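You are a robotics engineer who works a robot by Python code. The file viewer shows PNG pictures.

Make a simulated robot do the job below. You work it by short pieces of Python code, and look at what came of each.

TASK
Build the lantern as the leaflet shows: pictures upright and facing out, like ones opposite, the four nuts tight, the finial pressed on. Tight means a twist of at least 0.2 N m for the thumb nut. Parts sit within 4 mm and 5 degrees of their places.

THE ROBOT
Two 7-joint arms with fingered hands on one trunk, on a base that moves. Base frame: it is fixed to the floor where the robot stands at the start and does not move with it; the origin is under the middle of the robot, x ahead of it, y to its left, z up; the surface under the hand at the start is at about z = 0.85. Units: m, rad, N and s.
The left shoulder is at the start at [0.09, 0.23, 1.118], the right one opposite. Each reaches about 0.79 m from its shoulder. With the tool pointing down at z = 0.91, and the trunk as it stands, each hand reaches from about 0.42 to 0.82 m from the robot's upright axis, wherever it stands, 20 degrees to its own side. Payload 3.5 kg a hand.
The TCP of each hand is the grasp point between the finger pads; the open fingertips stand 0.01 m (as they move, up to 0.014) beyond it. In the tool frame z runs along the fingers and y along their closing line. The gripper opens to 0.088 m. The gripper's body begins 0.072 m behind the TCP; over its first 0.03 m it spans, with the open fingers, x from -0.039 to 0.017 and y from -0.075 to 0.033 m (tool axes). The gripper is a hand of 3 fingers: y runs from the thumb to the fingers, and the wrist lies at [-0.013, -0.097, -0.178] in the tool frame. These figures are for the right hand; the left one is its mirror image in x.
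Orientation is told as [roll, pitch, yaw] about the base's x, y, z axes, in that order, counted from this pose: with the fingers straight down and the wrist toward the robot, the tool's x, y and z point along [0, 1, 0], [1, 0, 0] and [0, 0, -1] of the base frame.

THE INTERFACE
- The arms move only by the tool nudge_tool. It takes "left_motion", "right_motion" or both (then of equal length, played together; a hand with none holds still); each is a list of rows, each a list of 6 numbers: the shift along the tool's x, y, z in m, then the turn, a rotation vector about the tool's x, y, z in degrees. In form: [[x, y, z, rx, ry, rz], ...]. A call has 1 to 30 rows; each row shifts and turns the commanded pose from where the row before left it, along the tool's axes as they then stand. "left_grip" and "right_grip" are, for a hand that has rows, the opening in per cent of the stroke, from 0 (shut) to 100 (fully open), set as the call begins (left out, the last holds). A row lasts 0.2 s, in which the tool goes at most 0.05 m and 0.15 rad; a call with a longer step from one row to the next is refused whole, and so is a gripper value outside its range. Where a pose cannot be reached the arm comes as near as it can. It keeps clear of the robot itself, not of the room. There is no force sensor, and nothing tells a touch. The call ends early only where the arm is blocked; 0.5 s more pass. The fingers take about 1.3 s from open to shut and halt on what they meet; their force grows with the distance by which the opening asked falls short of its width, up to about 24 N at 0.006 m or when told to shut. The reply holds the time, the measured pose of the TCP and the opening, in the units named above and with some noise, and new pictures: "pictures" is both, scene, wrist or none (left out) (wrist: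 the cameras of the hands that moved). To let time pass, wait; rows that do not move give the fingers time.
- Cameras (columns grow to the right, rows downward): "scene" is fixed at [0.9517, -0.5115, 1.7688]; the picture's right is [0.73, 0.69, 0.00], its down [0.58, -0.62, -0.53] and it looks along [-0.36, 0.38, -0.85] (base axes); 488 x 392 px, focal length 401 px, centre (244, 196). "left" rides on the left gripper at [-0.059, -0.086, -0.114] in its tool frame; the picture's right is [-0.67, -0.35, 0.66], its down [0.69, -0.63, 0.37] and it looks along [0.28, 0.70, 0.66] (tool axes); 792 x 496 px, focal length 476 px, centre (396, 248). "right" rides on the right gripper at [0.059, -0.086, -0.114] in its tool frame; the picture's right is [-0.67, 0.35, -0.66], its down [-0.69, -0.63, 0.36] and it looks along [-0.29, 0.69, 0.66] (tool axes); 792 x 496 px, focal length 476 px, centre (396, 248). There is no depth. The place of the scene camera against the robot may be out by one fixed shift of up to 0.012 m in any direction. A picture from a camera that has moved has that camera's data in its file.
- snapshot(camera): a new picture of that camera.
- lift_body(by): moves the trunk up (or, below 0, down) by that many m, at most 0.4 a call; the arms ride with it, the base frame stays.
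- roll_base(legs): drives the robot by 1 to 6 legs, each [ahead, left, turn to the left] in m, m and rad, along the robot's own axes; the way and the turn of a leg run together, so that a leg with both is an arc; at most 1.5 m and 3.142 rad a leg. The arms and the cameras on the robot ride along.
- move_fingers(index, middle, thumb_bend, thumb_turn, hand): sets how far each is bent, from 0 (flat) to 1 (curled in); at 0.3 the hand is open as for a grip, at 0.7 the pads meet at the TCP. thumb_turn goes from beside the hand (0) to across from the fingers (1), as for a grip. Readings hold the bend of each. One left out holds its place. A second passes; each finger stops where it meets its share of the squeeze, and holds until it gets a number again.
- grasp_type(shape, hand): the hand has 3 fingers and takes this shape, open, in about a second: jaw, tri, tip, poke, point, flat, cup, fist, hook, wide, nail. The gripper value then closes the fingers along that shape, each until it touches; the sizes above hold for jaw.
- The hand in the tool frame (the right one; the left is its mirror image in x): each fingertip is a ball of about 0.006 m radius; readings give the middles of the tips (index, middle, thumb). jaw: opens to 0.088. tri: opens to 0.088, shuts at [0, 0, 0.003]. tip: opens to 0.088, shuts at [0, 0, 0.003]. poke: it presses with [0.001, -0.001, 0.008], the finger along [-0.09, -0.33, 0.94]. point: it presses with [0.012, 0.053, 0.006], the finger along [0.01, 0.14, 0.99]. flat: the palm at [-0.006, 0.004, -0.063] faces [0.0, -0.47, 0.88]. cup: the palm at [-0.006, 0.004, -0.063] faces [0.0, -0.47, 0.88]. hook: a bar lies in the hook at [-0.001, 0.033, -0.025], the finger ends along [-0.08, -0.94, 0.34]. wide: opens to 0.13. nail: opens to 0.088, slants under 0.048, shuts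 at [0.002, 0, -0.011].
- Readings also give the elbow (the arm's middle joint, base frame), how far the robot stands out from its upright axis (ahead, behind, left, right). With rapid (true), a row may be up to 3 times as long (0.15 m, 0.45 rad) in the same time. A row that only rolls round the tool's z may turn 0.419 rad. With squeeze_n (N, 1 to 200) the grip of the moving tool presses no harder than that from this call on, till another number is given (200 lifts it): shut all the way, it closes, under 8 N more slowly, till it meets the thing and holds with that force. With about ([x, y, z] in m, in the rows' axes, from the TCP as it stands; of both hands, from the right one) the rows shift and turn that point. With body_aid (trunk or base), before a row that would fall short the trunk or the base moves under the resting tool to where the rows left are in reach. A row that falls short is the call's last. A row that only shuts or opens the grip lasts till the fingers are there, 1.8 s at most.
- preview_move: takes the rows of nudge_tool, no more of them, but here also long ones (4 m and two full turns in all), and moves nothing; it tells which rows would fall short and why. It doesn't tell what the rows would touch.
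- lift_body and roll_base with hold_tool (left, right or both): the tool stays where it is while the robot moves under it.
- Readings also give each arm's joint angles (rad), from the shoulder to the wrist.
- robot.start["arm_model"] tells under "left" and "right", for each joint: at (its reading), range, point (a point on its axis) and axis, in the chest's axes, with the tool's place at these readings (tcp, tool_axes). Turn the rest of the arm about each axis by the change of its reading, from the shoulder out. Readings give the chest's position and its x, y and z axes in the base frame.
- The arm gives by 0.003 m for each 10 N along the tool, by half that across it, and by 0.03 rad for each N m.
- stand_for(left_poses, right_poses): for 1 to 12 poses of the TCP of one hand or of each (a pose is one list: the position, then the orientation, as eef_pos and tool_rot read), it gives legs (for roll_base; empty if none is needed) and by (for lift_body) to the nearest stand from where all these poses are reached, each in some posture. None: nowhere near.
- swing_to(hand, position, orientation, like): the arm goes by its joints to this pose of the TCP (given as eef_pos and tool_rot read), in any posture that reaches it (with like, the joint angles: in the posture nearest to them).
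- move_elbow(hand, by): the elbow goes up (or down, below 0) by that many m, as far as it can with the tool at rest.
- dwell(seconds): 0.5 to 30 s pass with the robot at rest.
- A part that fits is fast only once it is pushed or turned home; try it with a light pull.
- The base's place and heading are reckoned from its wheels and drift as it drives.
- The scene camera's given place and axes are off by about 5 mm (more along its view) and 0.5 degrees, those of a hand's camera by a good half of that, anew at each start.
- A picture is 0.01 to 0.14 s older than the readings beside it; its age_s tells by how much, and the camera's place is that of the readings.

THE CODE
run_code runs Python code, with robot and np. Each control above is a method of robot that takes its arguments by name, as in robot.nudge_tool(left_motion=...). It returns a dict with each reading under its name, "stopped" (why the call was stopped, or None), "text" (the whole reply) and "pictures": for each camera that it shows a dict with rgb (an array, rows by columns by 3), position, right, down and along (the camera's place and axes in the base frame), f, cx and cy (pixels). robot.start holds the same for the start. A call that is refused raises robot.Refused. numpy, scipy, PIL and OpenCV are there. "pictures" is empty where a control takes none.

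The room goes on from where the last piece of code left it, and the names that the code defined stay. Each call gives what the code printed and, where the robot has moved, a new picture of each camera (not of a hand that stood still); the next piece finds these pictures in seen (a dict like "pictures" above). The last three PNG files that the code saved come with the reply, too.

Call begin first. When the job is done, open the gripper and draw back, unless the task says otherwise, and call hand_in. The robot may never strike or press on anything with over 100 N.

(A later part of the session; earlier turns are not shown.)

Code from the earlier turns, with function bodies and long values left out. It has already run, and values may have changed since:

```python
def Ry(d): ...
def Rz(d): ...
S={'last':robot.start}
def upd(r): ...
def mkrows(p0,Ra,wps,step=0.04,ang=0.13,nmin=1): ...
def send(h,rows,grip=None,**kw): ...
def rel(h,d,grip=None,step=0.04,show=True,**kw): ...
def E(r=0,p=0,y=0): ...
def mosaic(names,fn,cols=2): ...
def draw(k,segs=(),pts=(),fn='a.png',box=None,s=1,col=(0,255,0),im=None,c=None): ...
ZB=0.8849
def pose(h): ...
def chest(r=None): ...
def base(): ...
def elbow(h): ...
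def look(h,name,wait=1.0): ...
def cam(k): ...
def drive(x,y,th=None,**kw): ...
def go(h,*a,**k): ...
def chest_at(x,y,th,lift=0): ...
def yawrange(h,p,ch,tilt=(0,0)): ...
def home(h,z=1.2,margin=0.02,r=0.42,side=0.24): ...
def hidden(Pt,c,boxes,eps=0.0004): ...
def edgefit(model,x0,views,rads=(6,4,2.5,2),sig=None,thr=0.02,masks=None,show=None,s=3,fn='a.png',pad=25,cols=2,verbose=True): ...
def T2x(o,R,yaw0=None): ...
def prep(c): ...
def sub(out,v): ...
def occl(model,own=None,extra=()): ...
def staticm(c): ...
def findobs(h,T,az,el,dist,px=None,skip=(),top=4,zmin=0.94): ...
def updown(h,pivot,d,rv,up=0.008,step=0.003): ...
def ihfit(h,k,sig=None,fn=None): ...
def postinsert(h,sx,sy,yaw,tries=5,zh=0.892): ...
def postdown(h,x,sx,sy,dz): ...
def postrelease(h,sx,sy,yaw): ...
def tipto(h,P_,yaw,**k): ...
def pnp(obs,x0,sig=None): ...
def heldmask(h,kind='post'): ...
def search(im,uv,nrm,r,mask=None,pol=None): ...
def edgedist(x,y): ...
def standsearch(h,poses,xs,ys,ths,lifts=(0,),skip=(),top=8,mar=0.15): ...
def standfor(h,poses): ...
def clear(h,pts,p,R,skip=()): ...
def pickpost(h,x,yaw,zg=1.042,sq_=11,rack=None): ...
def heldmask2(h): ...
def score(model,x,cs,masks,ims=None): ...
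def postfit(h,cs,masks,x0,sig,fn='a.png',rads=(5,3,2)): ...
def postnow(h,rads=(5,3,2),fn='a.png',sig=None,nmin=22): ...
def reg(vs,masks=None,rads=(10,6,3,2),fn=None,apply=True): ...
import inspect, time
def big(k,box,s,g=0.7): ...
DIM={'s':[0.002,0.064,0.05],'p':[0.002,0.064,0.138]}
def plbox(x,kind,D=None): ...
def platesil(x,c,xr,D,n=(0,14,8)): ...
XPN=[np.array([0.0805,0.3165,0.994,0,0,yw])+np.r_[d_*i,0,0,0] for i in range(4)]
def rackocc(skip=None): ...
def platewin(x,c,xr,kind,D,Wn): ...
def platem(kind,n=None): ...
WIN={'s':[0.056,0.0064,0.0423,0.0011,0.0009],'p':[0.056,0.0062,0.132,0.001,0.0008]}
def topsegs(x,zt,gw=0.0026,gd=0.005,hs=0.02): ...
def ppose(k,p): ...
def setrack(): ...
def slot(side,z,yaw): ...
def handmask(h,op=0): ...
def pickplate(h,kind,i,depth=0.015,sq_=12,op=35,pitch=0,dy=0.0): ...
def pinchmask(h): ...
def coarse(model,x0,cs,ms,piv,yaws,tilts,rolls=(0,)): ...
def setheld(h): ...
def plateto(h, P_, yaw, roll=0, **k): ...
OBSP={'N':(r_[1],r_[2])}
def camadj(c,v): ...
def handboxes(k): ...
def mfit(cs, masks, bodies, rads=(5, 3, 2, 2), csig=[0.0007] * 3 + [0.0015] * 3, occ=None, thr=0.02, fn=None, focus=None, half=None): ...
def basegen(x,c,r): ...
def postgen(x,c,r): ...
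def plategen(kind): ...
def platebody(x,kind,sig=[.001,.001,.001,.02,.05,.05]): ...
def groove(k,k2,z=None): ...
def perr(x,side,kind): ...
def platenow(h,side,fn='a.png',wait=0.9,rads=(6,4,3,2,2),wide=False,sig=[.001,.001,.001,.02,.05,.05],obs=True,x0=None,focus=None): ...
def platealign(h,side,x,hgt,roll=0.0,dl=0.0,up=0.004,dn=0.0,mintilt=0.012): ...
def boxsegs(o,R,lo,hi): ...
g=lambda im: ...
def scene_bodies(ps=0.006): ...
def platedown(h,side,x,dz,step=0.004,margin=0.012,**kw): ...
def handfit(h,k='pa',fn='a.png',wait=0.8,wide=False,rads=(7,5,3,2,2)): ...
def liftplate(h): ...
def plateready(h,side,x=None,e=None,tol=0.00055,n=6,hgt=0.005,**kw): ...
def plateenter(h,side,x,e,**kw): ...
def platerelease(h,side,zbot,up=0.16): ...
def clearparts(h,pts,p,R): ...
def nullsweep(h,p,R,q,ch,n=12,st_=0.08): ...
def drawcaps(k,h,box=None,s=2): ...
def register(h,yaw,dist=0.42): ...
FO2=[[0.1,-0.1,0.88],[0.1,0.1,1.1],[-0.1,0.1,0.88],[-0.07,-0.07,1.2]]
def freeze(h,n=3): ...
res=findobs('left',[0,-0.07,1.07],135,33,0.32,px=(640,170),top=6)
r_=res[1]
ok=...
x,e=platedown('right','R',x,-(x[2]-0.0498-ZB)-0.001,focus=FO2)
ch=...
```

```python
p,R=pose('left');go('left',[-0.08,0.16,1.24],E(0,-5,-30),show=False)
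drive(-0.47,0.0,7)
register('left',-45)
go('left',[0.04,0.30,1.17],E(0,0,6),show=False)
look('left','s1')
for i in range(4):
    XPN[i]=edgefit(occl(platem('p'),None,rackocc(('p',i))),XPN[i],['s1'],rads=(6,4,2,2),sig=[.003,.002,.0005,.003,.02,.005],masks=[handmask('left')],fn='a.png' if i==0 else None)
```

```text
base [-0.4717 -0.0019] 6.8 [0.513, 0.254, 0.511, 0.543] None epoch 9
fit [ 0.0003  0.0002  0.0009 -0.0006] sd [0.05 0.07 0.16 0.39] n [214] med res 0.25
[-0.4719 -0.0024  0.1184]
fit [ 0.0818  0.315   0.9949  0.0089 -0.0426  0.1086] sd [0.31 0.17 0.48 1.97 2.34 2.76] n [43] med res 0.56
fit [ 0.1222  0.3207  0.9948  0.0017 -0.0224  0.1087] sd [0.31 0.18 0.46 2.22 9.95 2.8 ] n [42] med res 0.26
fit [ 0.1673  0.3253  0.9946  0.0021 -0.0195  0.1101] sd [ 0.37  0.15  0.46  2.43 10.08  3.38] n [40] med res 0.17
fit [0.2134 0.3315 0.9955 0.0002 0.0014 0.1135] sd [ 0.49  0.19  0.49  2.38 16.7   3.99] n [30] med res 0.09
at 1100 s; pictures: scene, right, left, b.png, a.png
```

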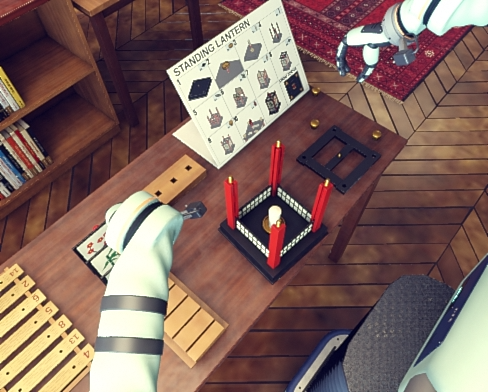

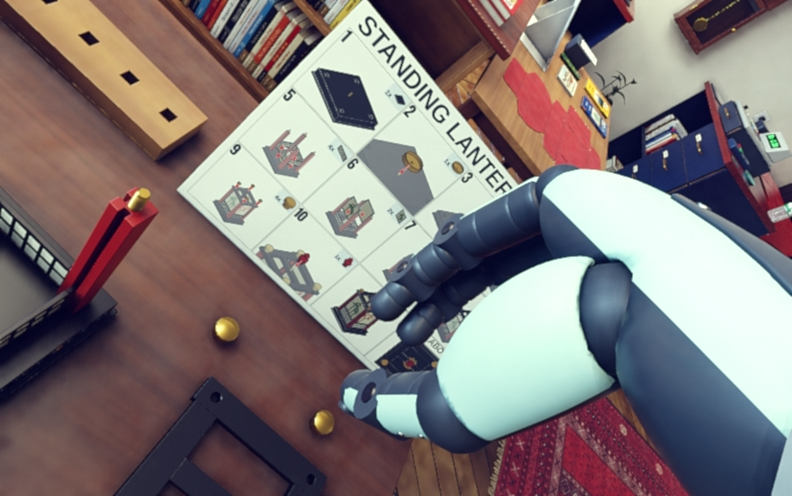

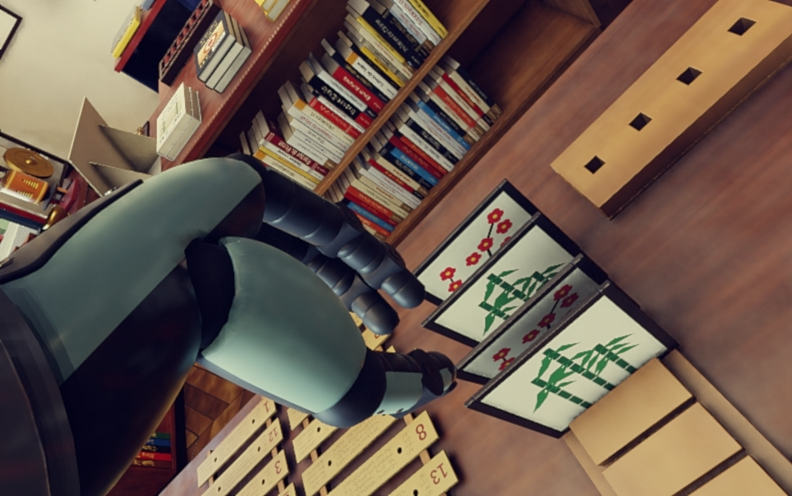

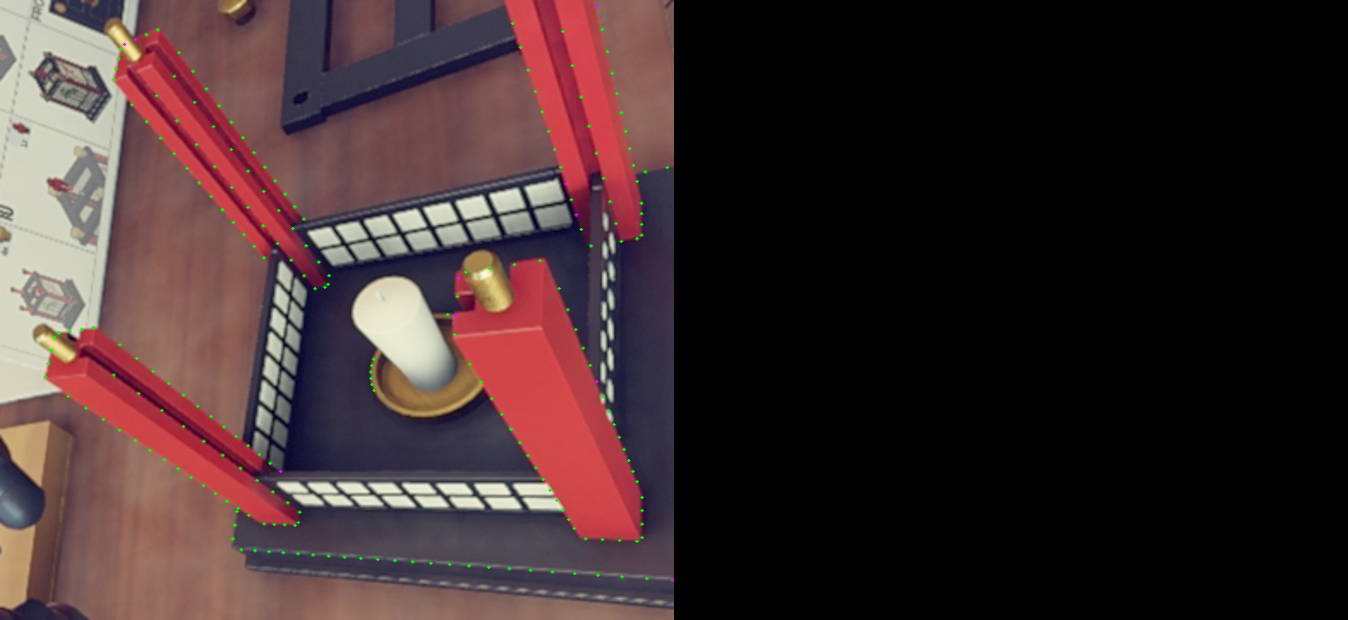

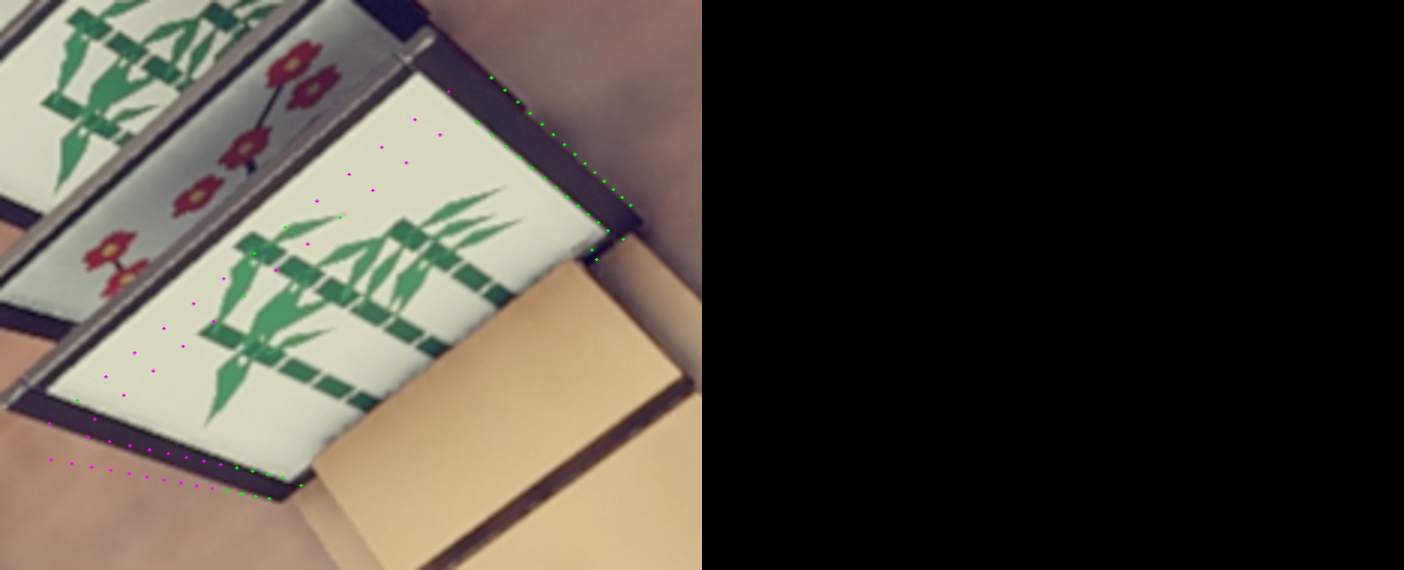

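```python
SLOT=[np.array([0.0419,0.3129,0.857])+(i+1)*0.04195*np.array([np.cos(np.radians(6.4)),np.sin(np.radians(6.4)),0]) for i in range(4)]
def leanpose(i,lean):
    R=Rz(6.4)@Ry(lean);return T2x(SLOT[i]+R[:,2]*0.138,R)
def rackfit(ks,h='left',fn='a.png'):
    cs=[cam(k) for k in ks];ms=[handmask(c['h']) for c in cs];ims=[prep(c) for c in cs]
    for rep in range(2):
        for i in range(4):
            if XPN[i] is None: continue
            m=lambda x,c,xr:(lambda o:sub(o,~hidden(o[0],c,rackocc(('p',i)))))(platem('p')(x,c,xr))
            ls=np.arange(-8,8.1,0.25);sc_=[score(m,leanpose(i,l),cs,ms,ims) for l in ls];l=ls[np.argmax(sc_)]
            XPN[i]=edgefit(occl(platem('p'),None,rackocc(('p',i))),leanpose(i,l),cs,rads=(4,3,2),sig=[.002,.002,.0005,.003,.01,.005],masks=ms,fn=None,verbose=False)
            if rep: print(i,'lean',l,XPN[i][:3],np.degrees(XPN[i][3:]).round(1),S['n'],S['res'].round(2))
    setrack();sg=[s_ for x in XPN if x is not None for s_ in boxsegs(*plbox(x,'p'))]
    mosaic([draw(k,segs=sg,fn=None,box=[380,100,760,480] if cam(k)['h']=='left' else [32,100,412,480],s=2) for k in ks],fn,2)
go('left',[0.06,0.38,1.12],E(0,0,-25),show=False);look('left','s2')
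rackfit(['s1','s2'])
```

```text
0 lean 5.25 [0.0954 0.3175 0.9956] [-0.5  3.5  6.5] [77, 81] 0.26
1 lean -1.25 [0.1223 0.3206 0.9948] [ 0.4 -1.8  6.5] [42, 44] 0.31
2 lean 2.0 [0.172  0.3261 0.9948] [-0.   1.6  6.5] [51, 44] 0.4
3 lean 4.5 [0.219  0.3321 0.9951] [-0.5  4.4  6.4] [39, 30] 0.26
at 1103 s; pictures: scene, left, a.png
```

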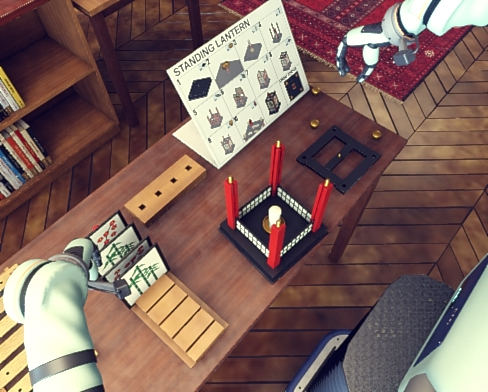

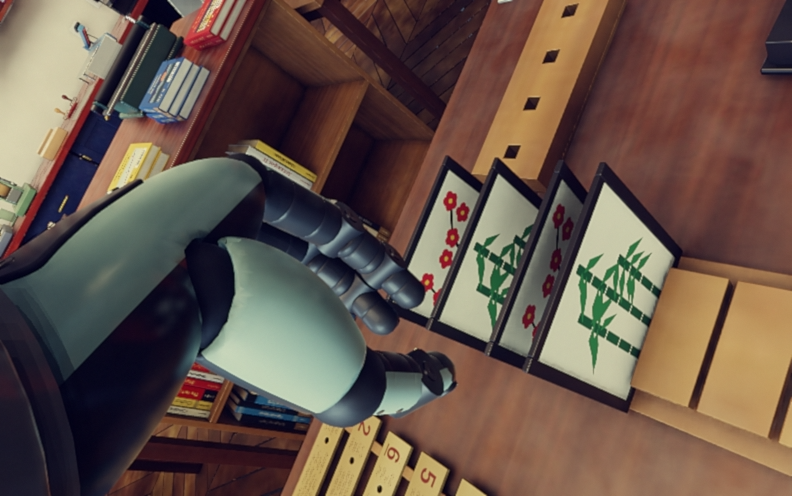

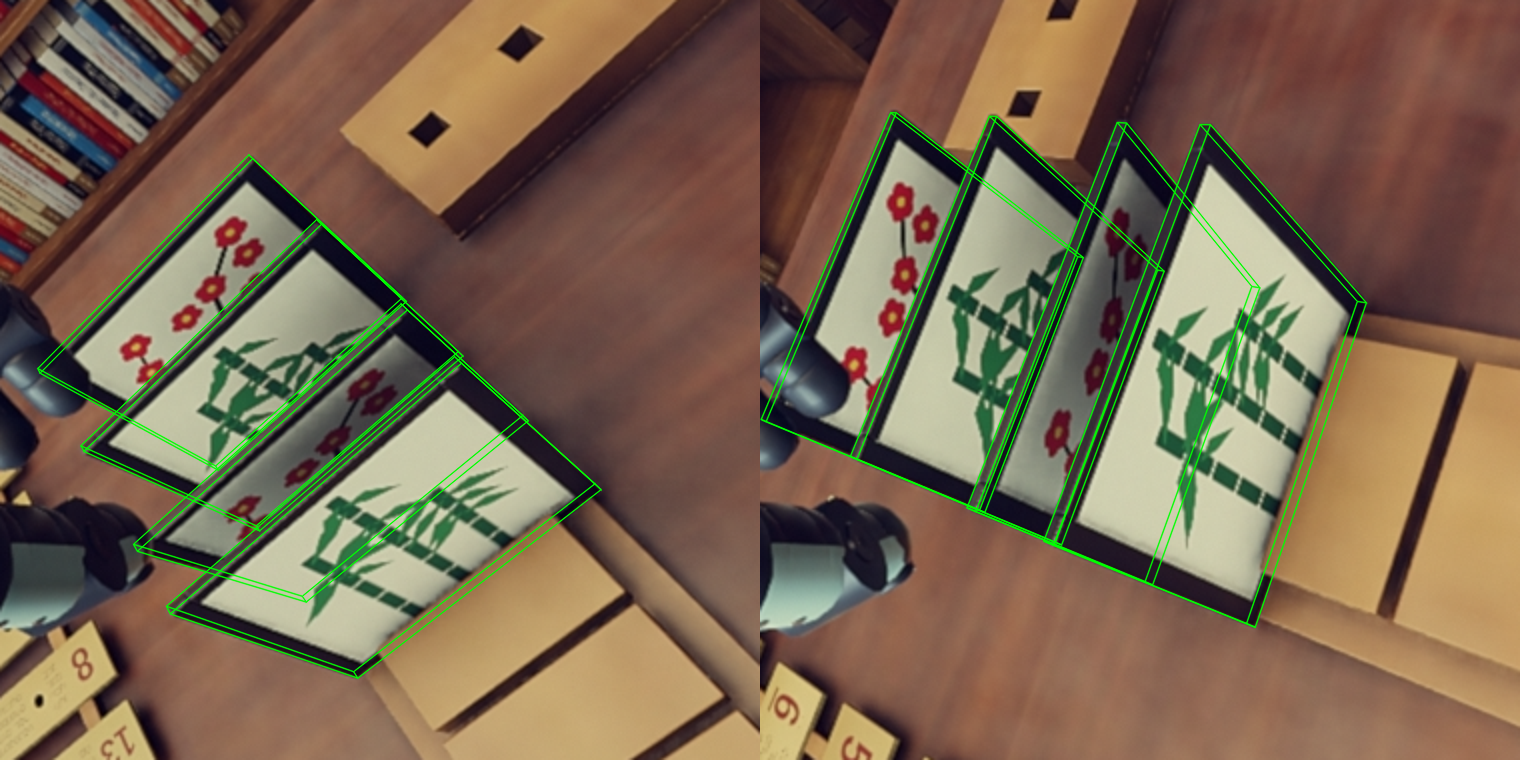

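```python
src=inspect.getsource(pickplate).replace("pitch=0,dy=0.0):","pitch=0,dy=0.0,dn=0.0):").replace("[0,dy,-depth]","[dn,dy,-depth]").replace("xm=fit('pp2',xm,'a.png');IH[h]=inhand('pp2',xm);","IH[h]=(np.array([o[0],-0.002,o[2]]),Ri);");exec(src)
pickplate('left','p',0,sq_=7,op=21,dn=-0.003)
mosaic([big('pp1',None,1.0),big('pp2',None,1.0)],'b.png',2)
```

```text
seen [0.0953 0.3173 0.9955] shift [ -1.5   2.5 -41.1] [65] 0.15
  in hand before closing [  1.4   3.8 -15.9] [56]
left t 1112.1 p [0.0908 0.3168 0.9804] rpy [-0.2  0.2  6.7] w 0.0 q [ 1.33  1.13 -1.28  1.65  1.36 -1.17  1.3 ] stop None
[[-0.0041, 0.0042, 0.0034], [0.0093, 0.0049, 0.0031], [-0.0001, -0.0082, 0.0026]] 0.0
  in hand [  1.4  -2.  -15.9] [-0.4  3.4  6.3]
at 1113 s; pictures: scene, left, b.png
```

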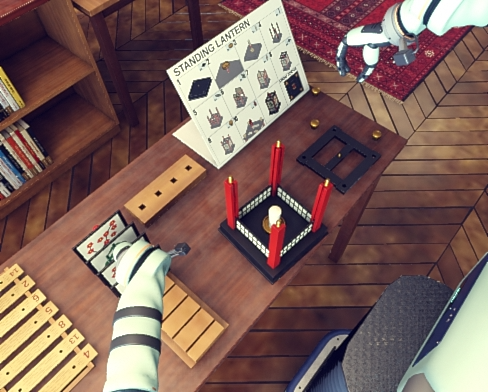

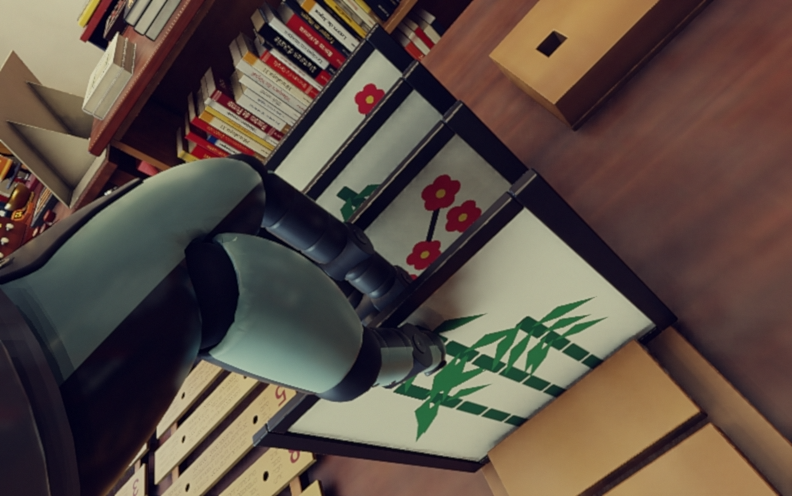

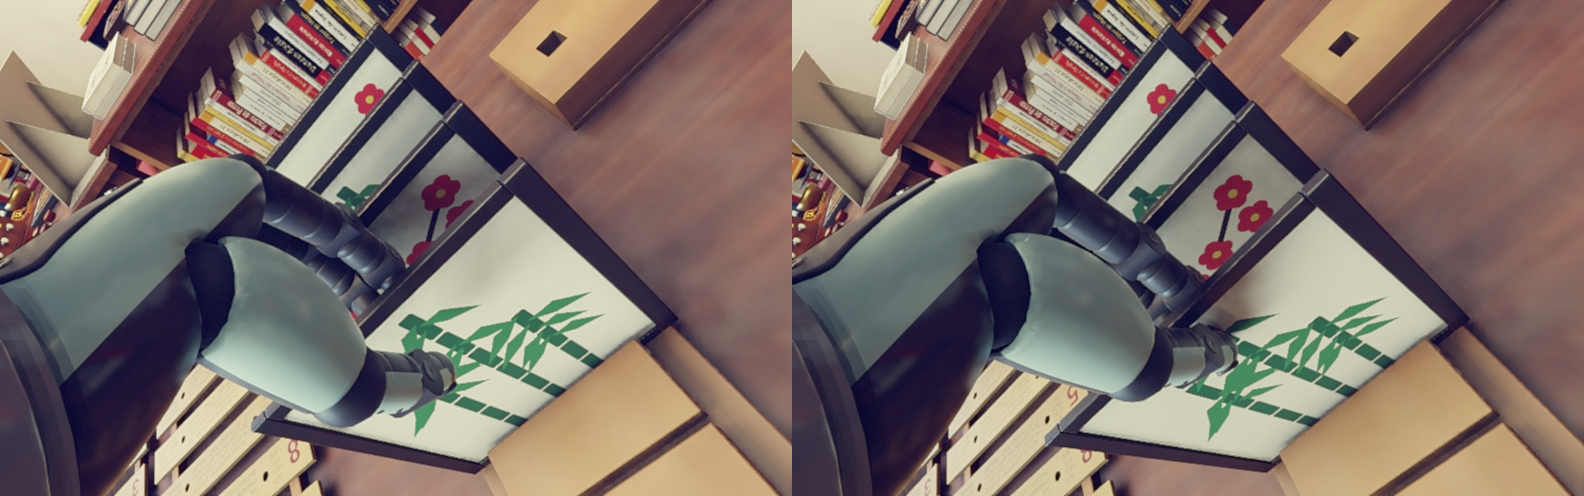

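```python
upd(robot.move_fingers(index=0.73,middle=0.73,thumb_bend=0.73,hand='left'))
rel('left',[-0.003,0,0.024],step=0.004,show=False);rel('left',[-0.02,0,0.02],step=0.006,show=False)
for i in range(4): x=handfit('left',wait=0.8,wide=(i==0))
setheld('left')
x14=edgefit(platem('p'),np.r_[x,DIM['p'],WIN['p']],['pa'],rads=(3,2,2),sig=[.001,.001,.001,.02,.03,.03,.0001,.0001,.0005,.001,.001,.001,.0005,.0002],masks=[pinchmask('left')],fn=None)
print((x14[6:]*1000).round(2))
```

```text
coarse [10.5  1.5  0. ]
  in hand [  1.5   3.  -15.5] rot [-2.   4.9 23.7] [68] 0.2 [[-0.006, 0.0108, 0.0042], [0.0092, 0.0053, 0.0036], [-0.0012, -0.0045, 0.0017]]
  in hand [  1.5   3.1 -15.4] rot [-2.   4.9 23.7] [69] 0.18 [[-0.006, 0.0108, 0.0042], [0.0092, 0.0053, 0.0036], [-0.0012, -0.0045, 0.0017]]
  in hand [  1.5   3.1 -15.4] rot [-2.   4.9 23.7] [69] 0.18 [[-0.006, 0.0108, 0.0042], [0.0092, 0.0053, 0.0036], [-0.0012, -0.0045, 0.0017]]
  in hand [  1.5   3.2 -15.4] rot [-2.   4.9 23.7] [69] 0.16 [[-0.006, 0.0108, 0.0042], [0.0092, 0.0053, 0.0036], [-0.0012, -0.0045, 0.0017]]
fit [ 0.0704  0.3187  1.0374 -0.0355  0.0895  0.4147  0.0015  0.0641  0.1379  0.056   0.0063  0.1308  0.001   0.0009] sd [0.2  0.17 0.27 1.18 1.85 1.48 0.09 0.09 0.4  0.13 0.19 0.44 0.5  0.17] n [72] med res 0.1
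[  1.54  64.06 137.95  56.04   6.35 130.8    1.     0.86]
at 1120 s; pictures: scene, left, a.png
```

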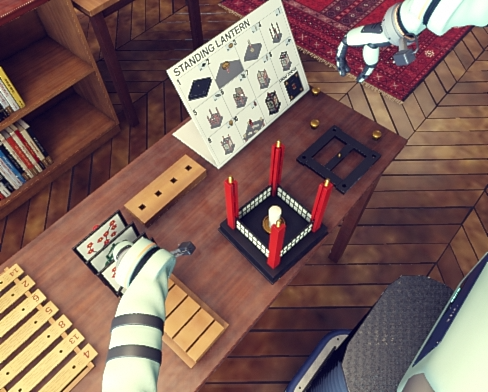

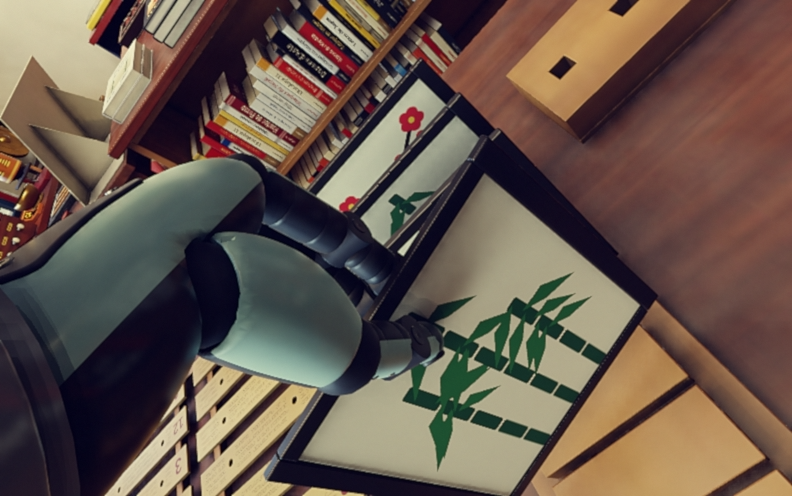

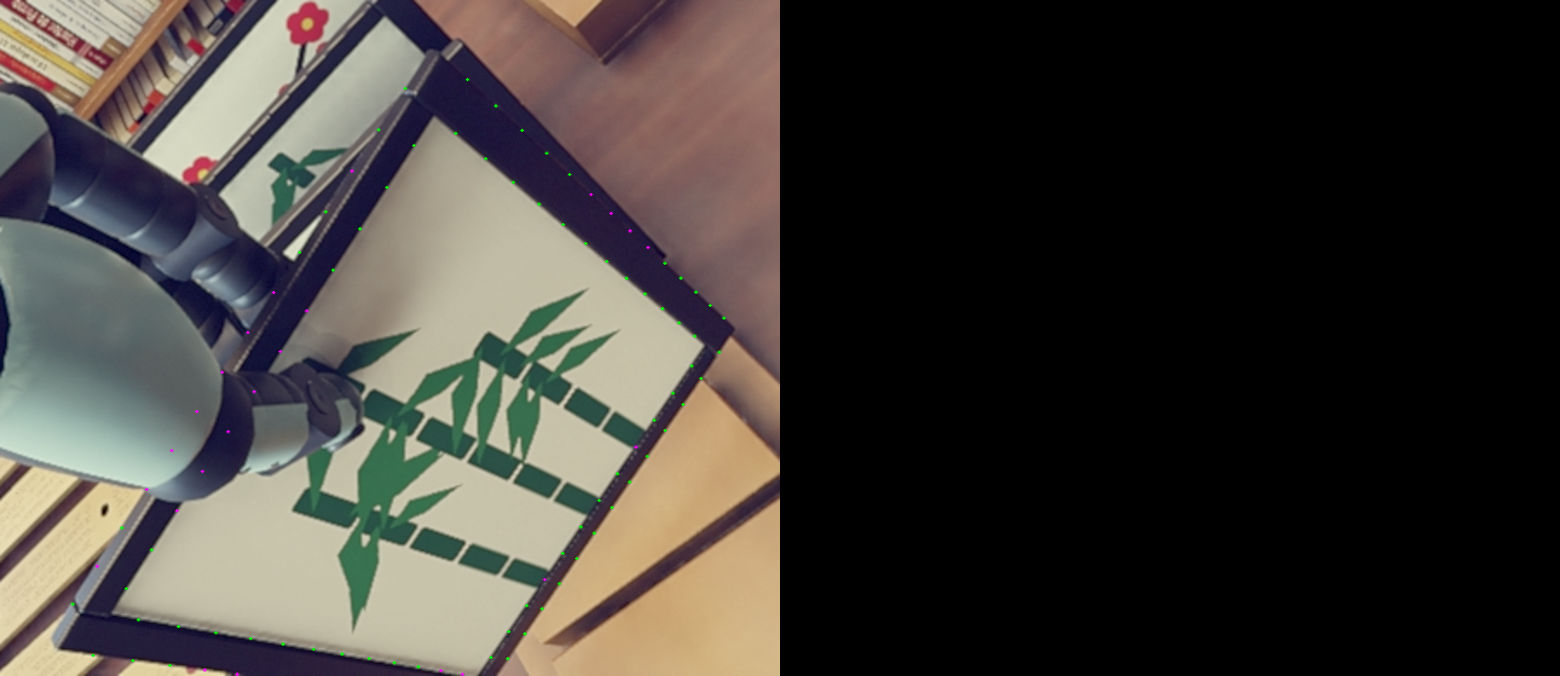

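```python
DIM['p']=[0.0016,0.0641,0.138];WIN['p']=[0.056,0.0063,0.1309,0.001,0.0008]
print(S['last']['left_bend'])
upd(robot.move_fingers(index=0.73,hand='left'));print(S['last']['left_bend'])
for i in range(3): x=handfit('left',wait=0.8,wide=(i==0))
```

```text
[0.64, 0.7, 0.7, 1.0]
[0.66, 0.7, 0.7, 1.0]
  coarse [-1.5 -6.   0. ]
  in hand [  1.5   0.6 -15.1] rot [-0.1 -0.5 20.1] [83] 0.17 [[-0.005, 0.0087, 0.0039], [0.0092, 0.0053, 0.0036], [0.0003, -0.0048, 0.0029]]
  in hand [  1.5   0.6 -15.1] rot [-0.1 -0.5 20.1] [83] 0.15 [[-0.005, 0.0087, 0.0039], [0.0092, 0.0053, 0.0036], [0.0003, -0.0048, 0.0029]]
  in hand [  1.5   0.6 -15.1] rot [-0.1 -0.5 20.1] [83] 0.17 [[-0.005, 0.0087, 0.0039], [0.0092, 0.0053, 0.0036], [0.0003, -0.0048, 0.0029]]
at 1124 s; pictures: scene, a.png
```

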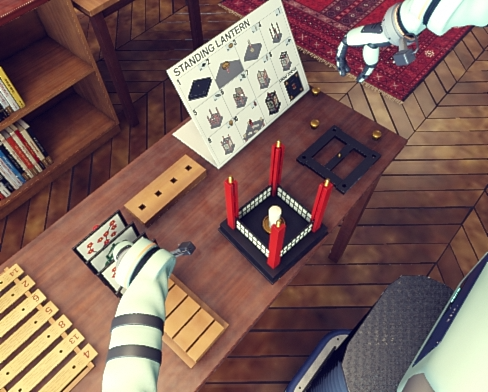

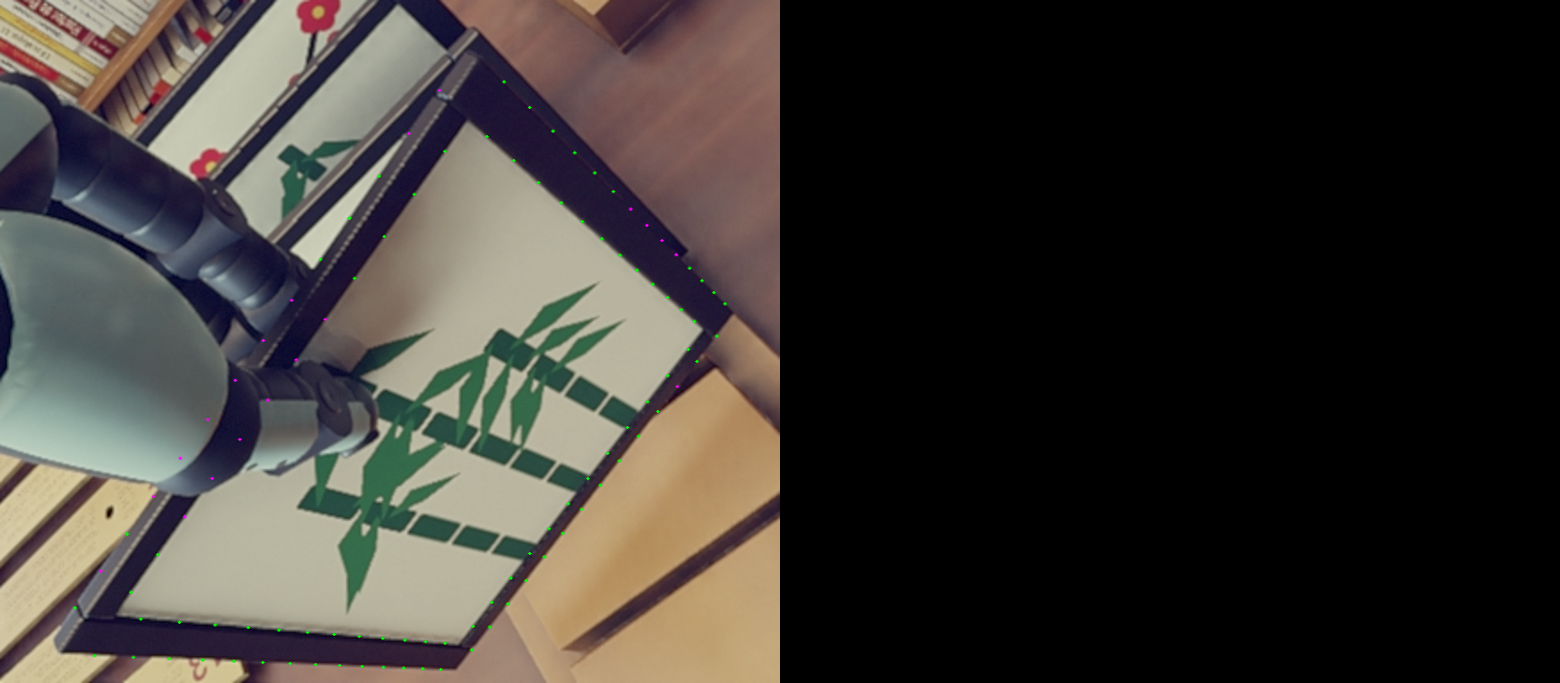

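```python
for j in range(2):
    upd(robot.move_fingers(index=0.73,hand='left'));print(S['last']['left_bend'])
    for i in range(2): x=handfit('left',wait=0.8,wide=(i==0))
    if np.degrees(x[5])<13: break
setheld('left')
```

```text
[0.68, 0.7, 0.7, 1.0]
  coarse [-3. -6.  0.]
  in hand [  1.5  -2.  -14.6] rot [ 1.6 -6.2 15.8] [80] 0.16 [[-0.0043, 0.0082, 0.0028], [0.0092, 0.0053, 0.0036], [0.0003, -0.0058, 0.0047]]
  in hand [  1.5  -2.  -14.5] rot [ 1.6 -6.2 15.8] [79] 0.15 [[-0.0043, 0.0082, 0.0028], [0.0092, 0.0053, 0.0036], [0.0003, -0.0058, 0.0047]]
[0.7, 0.7, 0.7, 1.0]
  coarse [-3.   1.5  0. ]
  in hand [  1.5  -2.6 -14. ] rot [ 2.  -5.4 12.4] [79] 0.17 [[-0.0041, 0.0072, 0.0039], [0.0092, 0.0048, 0.0031], [-0.0002, -0.0071, 0.0038]]
  in hand [  1.5  -2.6 -14. ] rot [ 2.  -5.4 12.4] [80] 0.16 [[-0.0041, 0.0072, 0.0039], [0.0092, 0.0048, 0.0031], [-0.0002, -0.0071, 0.0038]]
at 1129 s; pictures: scene, a.png
```

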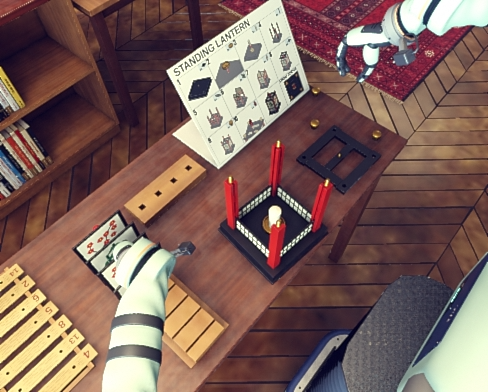

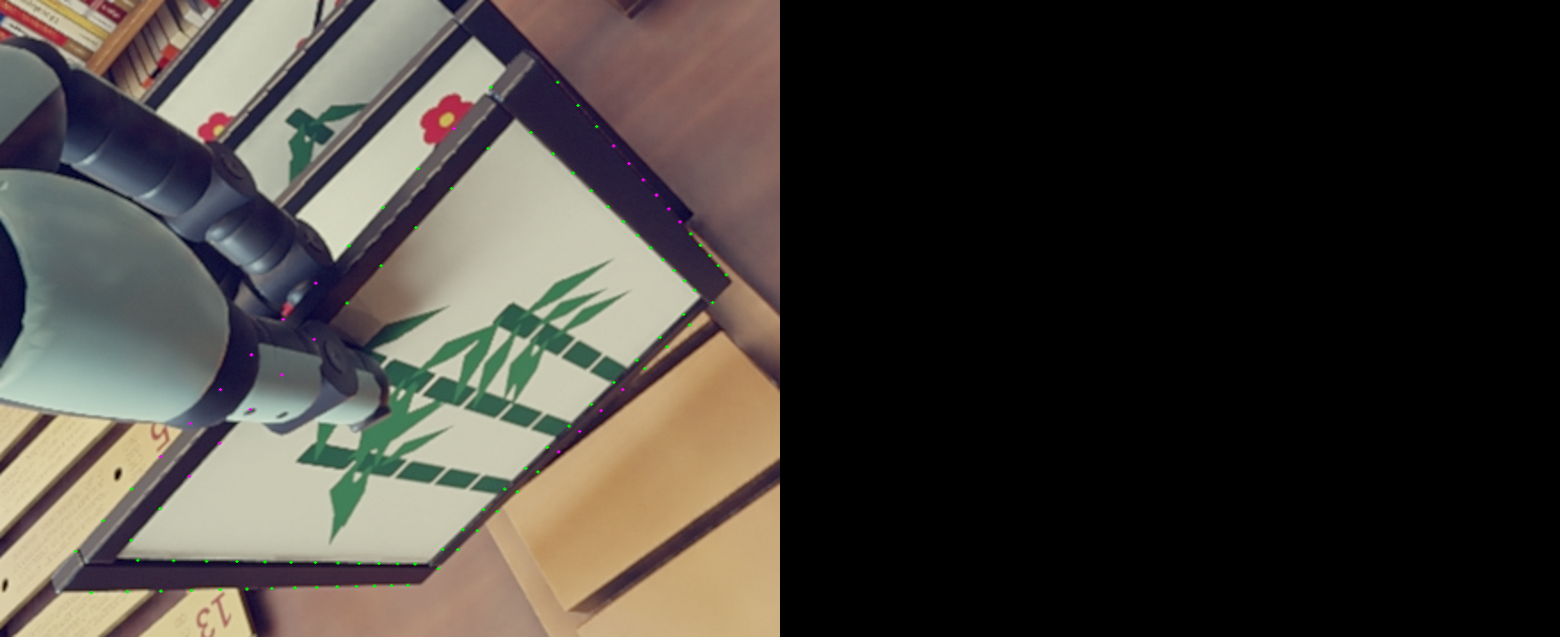

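```python
p,R=pose('left');go('left',[p[0]-0.03,p[1]-0.01,1.245],R,step=0.02,show=False,skip=('panels',))
plateto('left',[0,0.07,1.12],-90,step=0.02,ang=0.06,margin=0.012)
x=handfit('left',fn=None)
go('right',OBSP['L'][0]+[0,-0.03,0.03],OBSP['L'][1],show=False);go('right',OBSP['L'][0]+[0.0,-0.01,0.0],OBSP['L'][1])
x,e=platenow('left','L')
```

```text
left t 1142.7 p [-0.0045  0.0711  1.2462] rpy [ -1.1   5.6 -95.7] w 0.0001 q [ 1.82  0.67 -0.92  1.23  2.73 -2.01  0.  ] stop None
   err mm [-2.5  2.   2.3] deg [-0.3 -0.4 -0. ] clear (0.025, 'held', 'lantern')
  in hand [  1.4  -2.5 -13.9] rot [  1.   -0.6 -89.8] [72] 0.19 [[-0.0045, 0.0058, 0.0034], [0.0088, 0.005, 0.0028], [-0.0002, -0.0071, 0.0038]]
right t 1147.5 p [-0.0489 -0.1     1.1659] rpy [  0.7 -22.8  34.4] w 0.0178 q [ 0.84  0.64 -0.    2.52  1.77 -2.34  1.46] stop None
   err mm [ 0.1  2.2 -1. ] deg [0.1 0.4 0.3] clear (0.127, 'palm', 'other')
  A [-3.4 -2.2 47.2] B [-3.9 -2.1 48.2] rot [  1.   -0.5 -89.8] n [72, 41] 0.26 ih [  1.4  -2.5 -13.9] tcp z 1.2461
at 1148 s; pictures: scene, right, left, a.png
```

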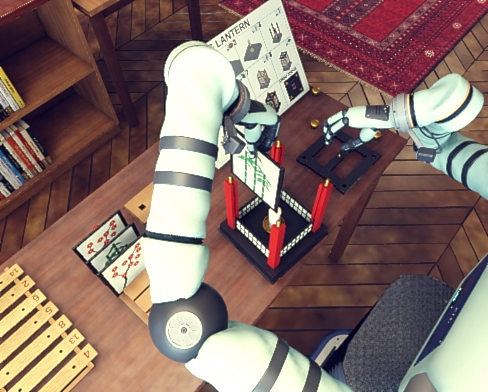

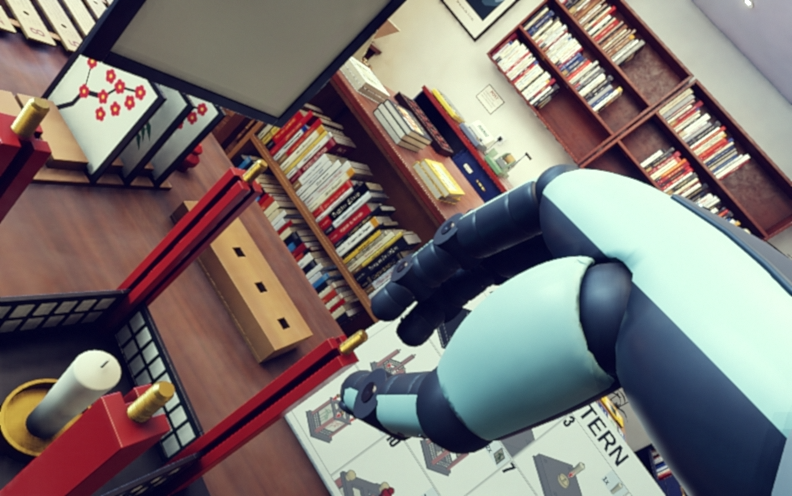

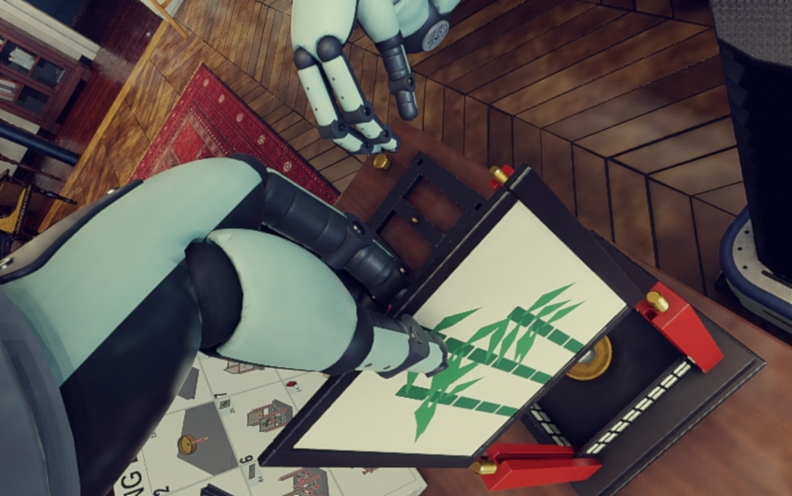

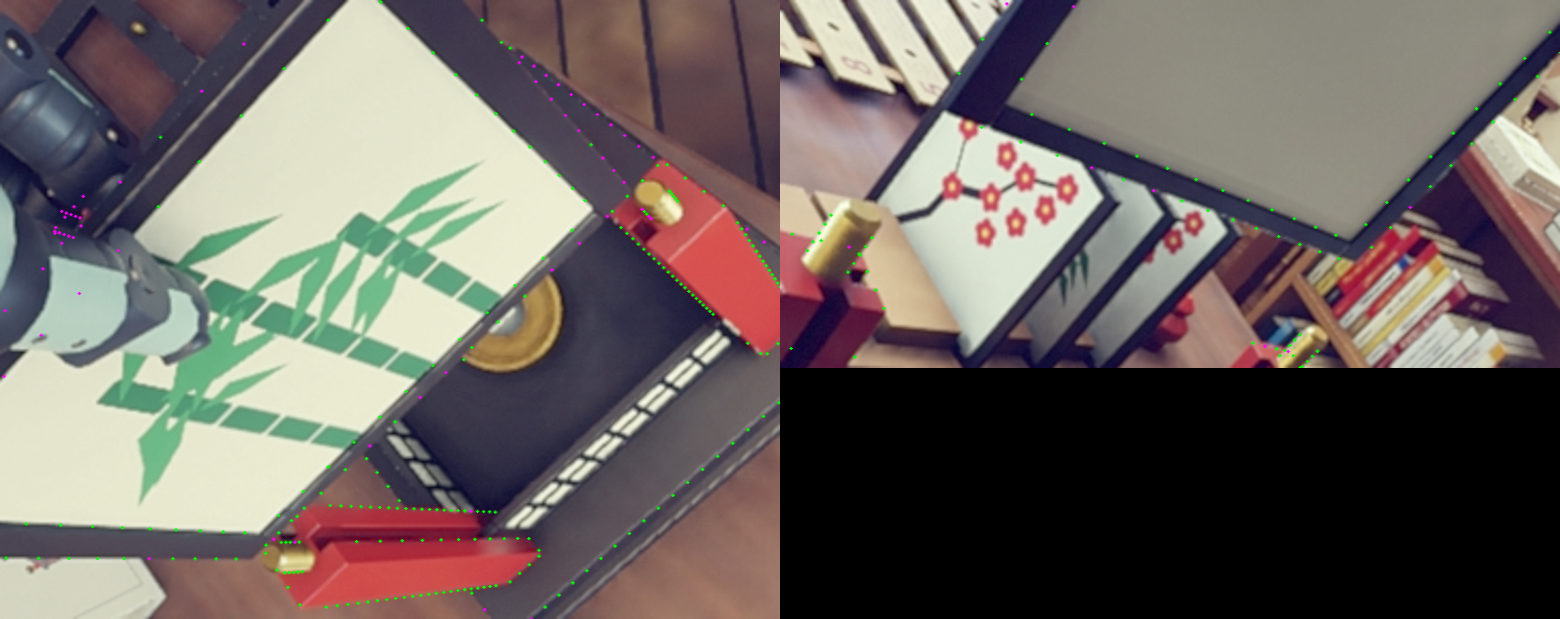

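```python
print(elbow('right'))
src=inspect.getsource(plateenter).replace("<0.0012","<0.0017");exec(src)
x,e,ok=plateready('left','L',x,e,n=6,fn='b.png')
if ok: x,e,ok=plateenter('left','L',x,e)
```

```text
[-0.1537 -0.3536  1.0528]
  A [-0.9  0.3 22.4] B [-0.5  0.2 22.8] rot [  0.2  -0.2 -90.1] n [72, 48] 0.24 ih [  1.4  -2.5 -13.9] tcp z 1.221
  A [-0.9  0.5  5. ] B [-0.4  0.1  5.5] rot [  0.2  -0.2 -90.1] n [70, 52] 0.28 ih [  1.4  -2.5 -14. ] tcp z 1.2034
  A [-0.4 -0.   5.7] B [ 0.7 -0.4  5.3] rot [ -0.2   0.2 -90.1] n [69, 53] 0.27 ih [  1.4  -2.5 -14. ] tcp z 1.2036
  A [-0.9  0.2  4.8] B [-0.8 -0.   4.3] rot [  0.1   0.2 -89.5] n [68, 52] 0.28 ih [  1.3  -2.7 -14.2] tcp z 1.2017
  A [ 1.2 -0.8  5.4] B [ 0.1 -1.3  4.9] rot [  0.2   0.2 -89.5] n [68, 53] 0.26 ih [  1.4  -2.6 -14. ] tcp z 1.2036
  A [0.3 1.3 4.5] B [0.3 0.9 5.4] rot [  0.2  -0.4 -90. ] n [69, 50] 0.25 ih [  1.4  -2.5 -14. ] tcp z 1.2024
  A [0.5 1.3 4.6] B [0.5 0.8 3.9] rot [  0.2   0.3 -89.9] n [68, 54] 0.25 ih [  1.4  -2.5 -13.9] tcp z 1.2027
at 1165 s; pictures: scene, left, b.png
```

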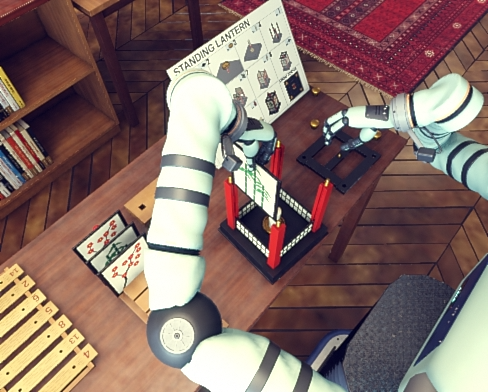

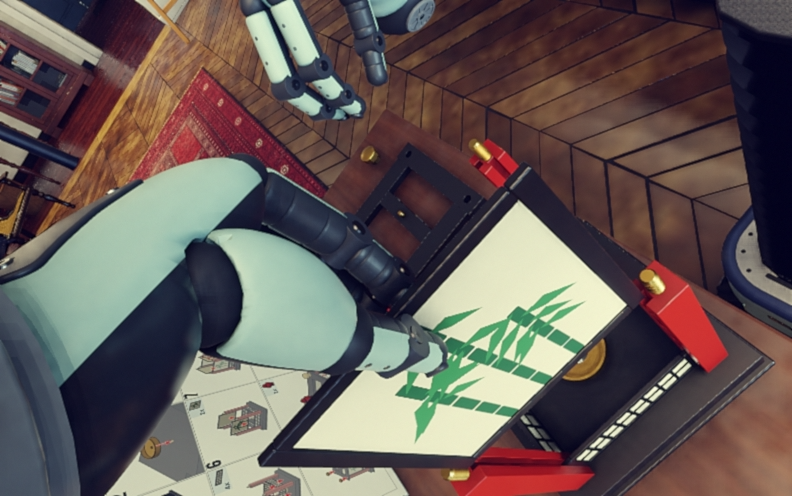

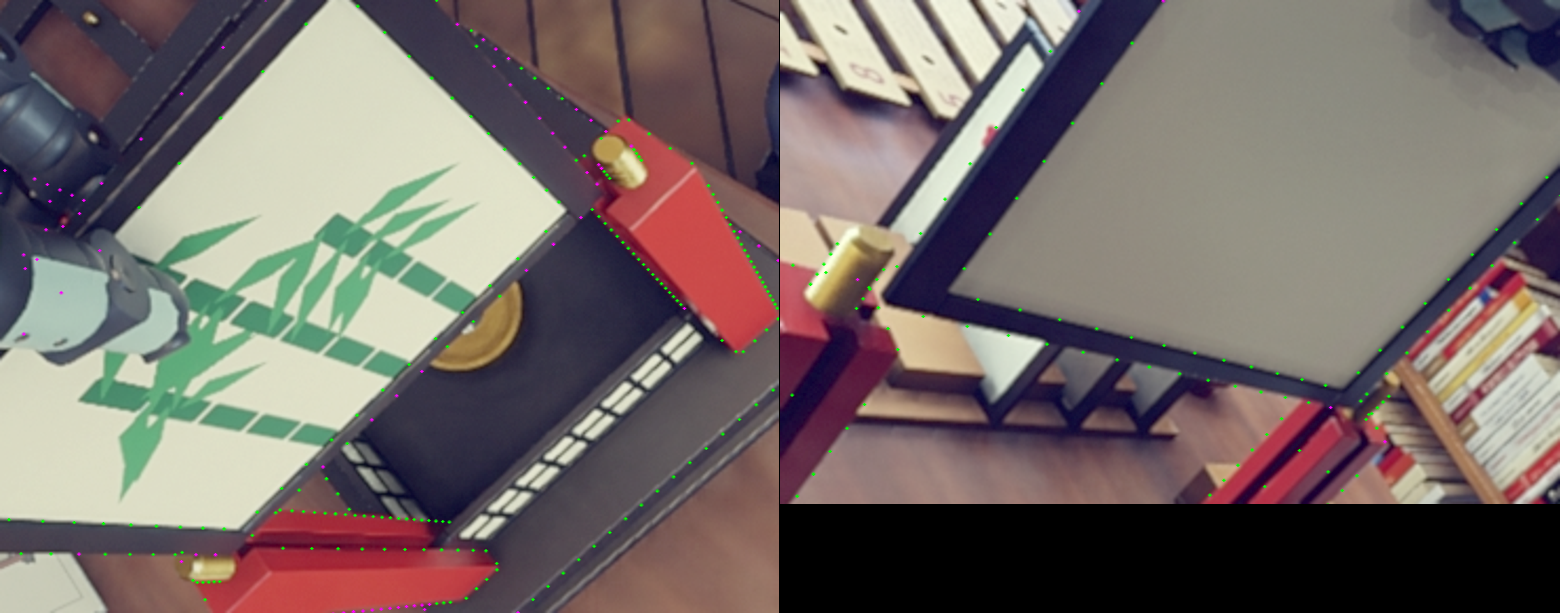

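```python
def plateenter(h,side,x,e,**kw):
    m=(e['A']+e['B'])/2;n,u=perr(x,side,S['kind'])[4:6];p,R=pose(h);d=-0.6*n*m[0]-0.8*u*m[1]
    p1=p+d+[0,0,-min(0.002,m[2]*0.5)];send(h,mkrows(p,R,[(p1,R),(p+d+[0,0,-m[2]-0.004],R)],0.0015));x,e=platenow(h,side,**kw)
    ok=max(e['A'][2],e['B'][2])<-0.0017 and max(abs(e['A'][0]),abs(e['B'][0]))<0.0017
    print('entered' if ok else 'NOT entered');return x,e,ok
x,e,ok=plateenter('left','L',x,e)
```

```text
A [-0.1 -0.7 -3.3] B [-0.  -1.  -3.9] rot [  0.2   0.3 -90. ] n [69, 55] 0.27 ih [  1.4  -2.6 -14.1] tcp z 1.1944
entered
at 1168 s; pictures: scene, left, a.png
```

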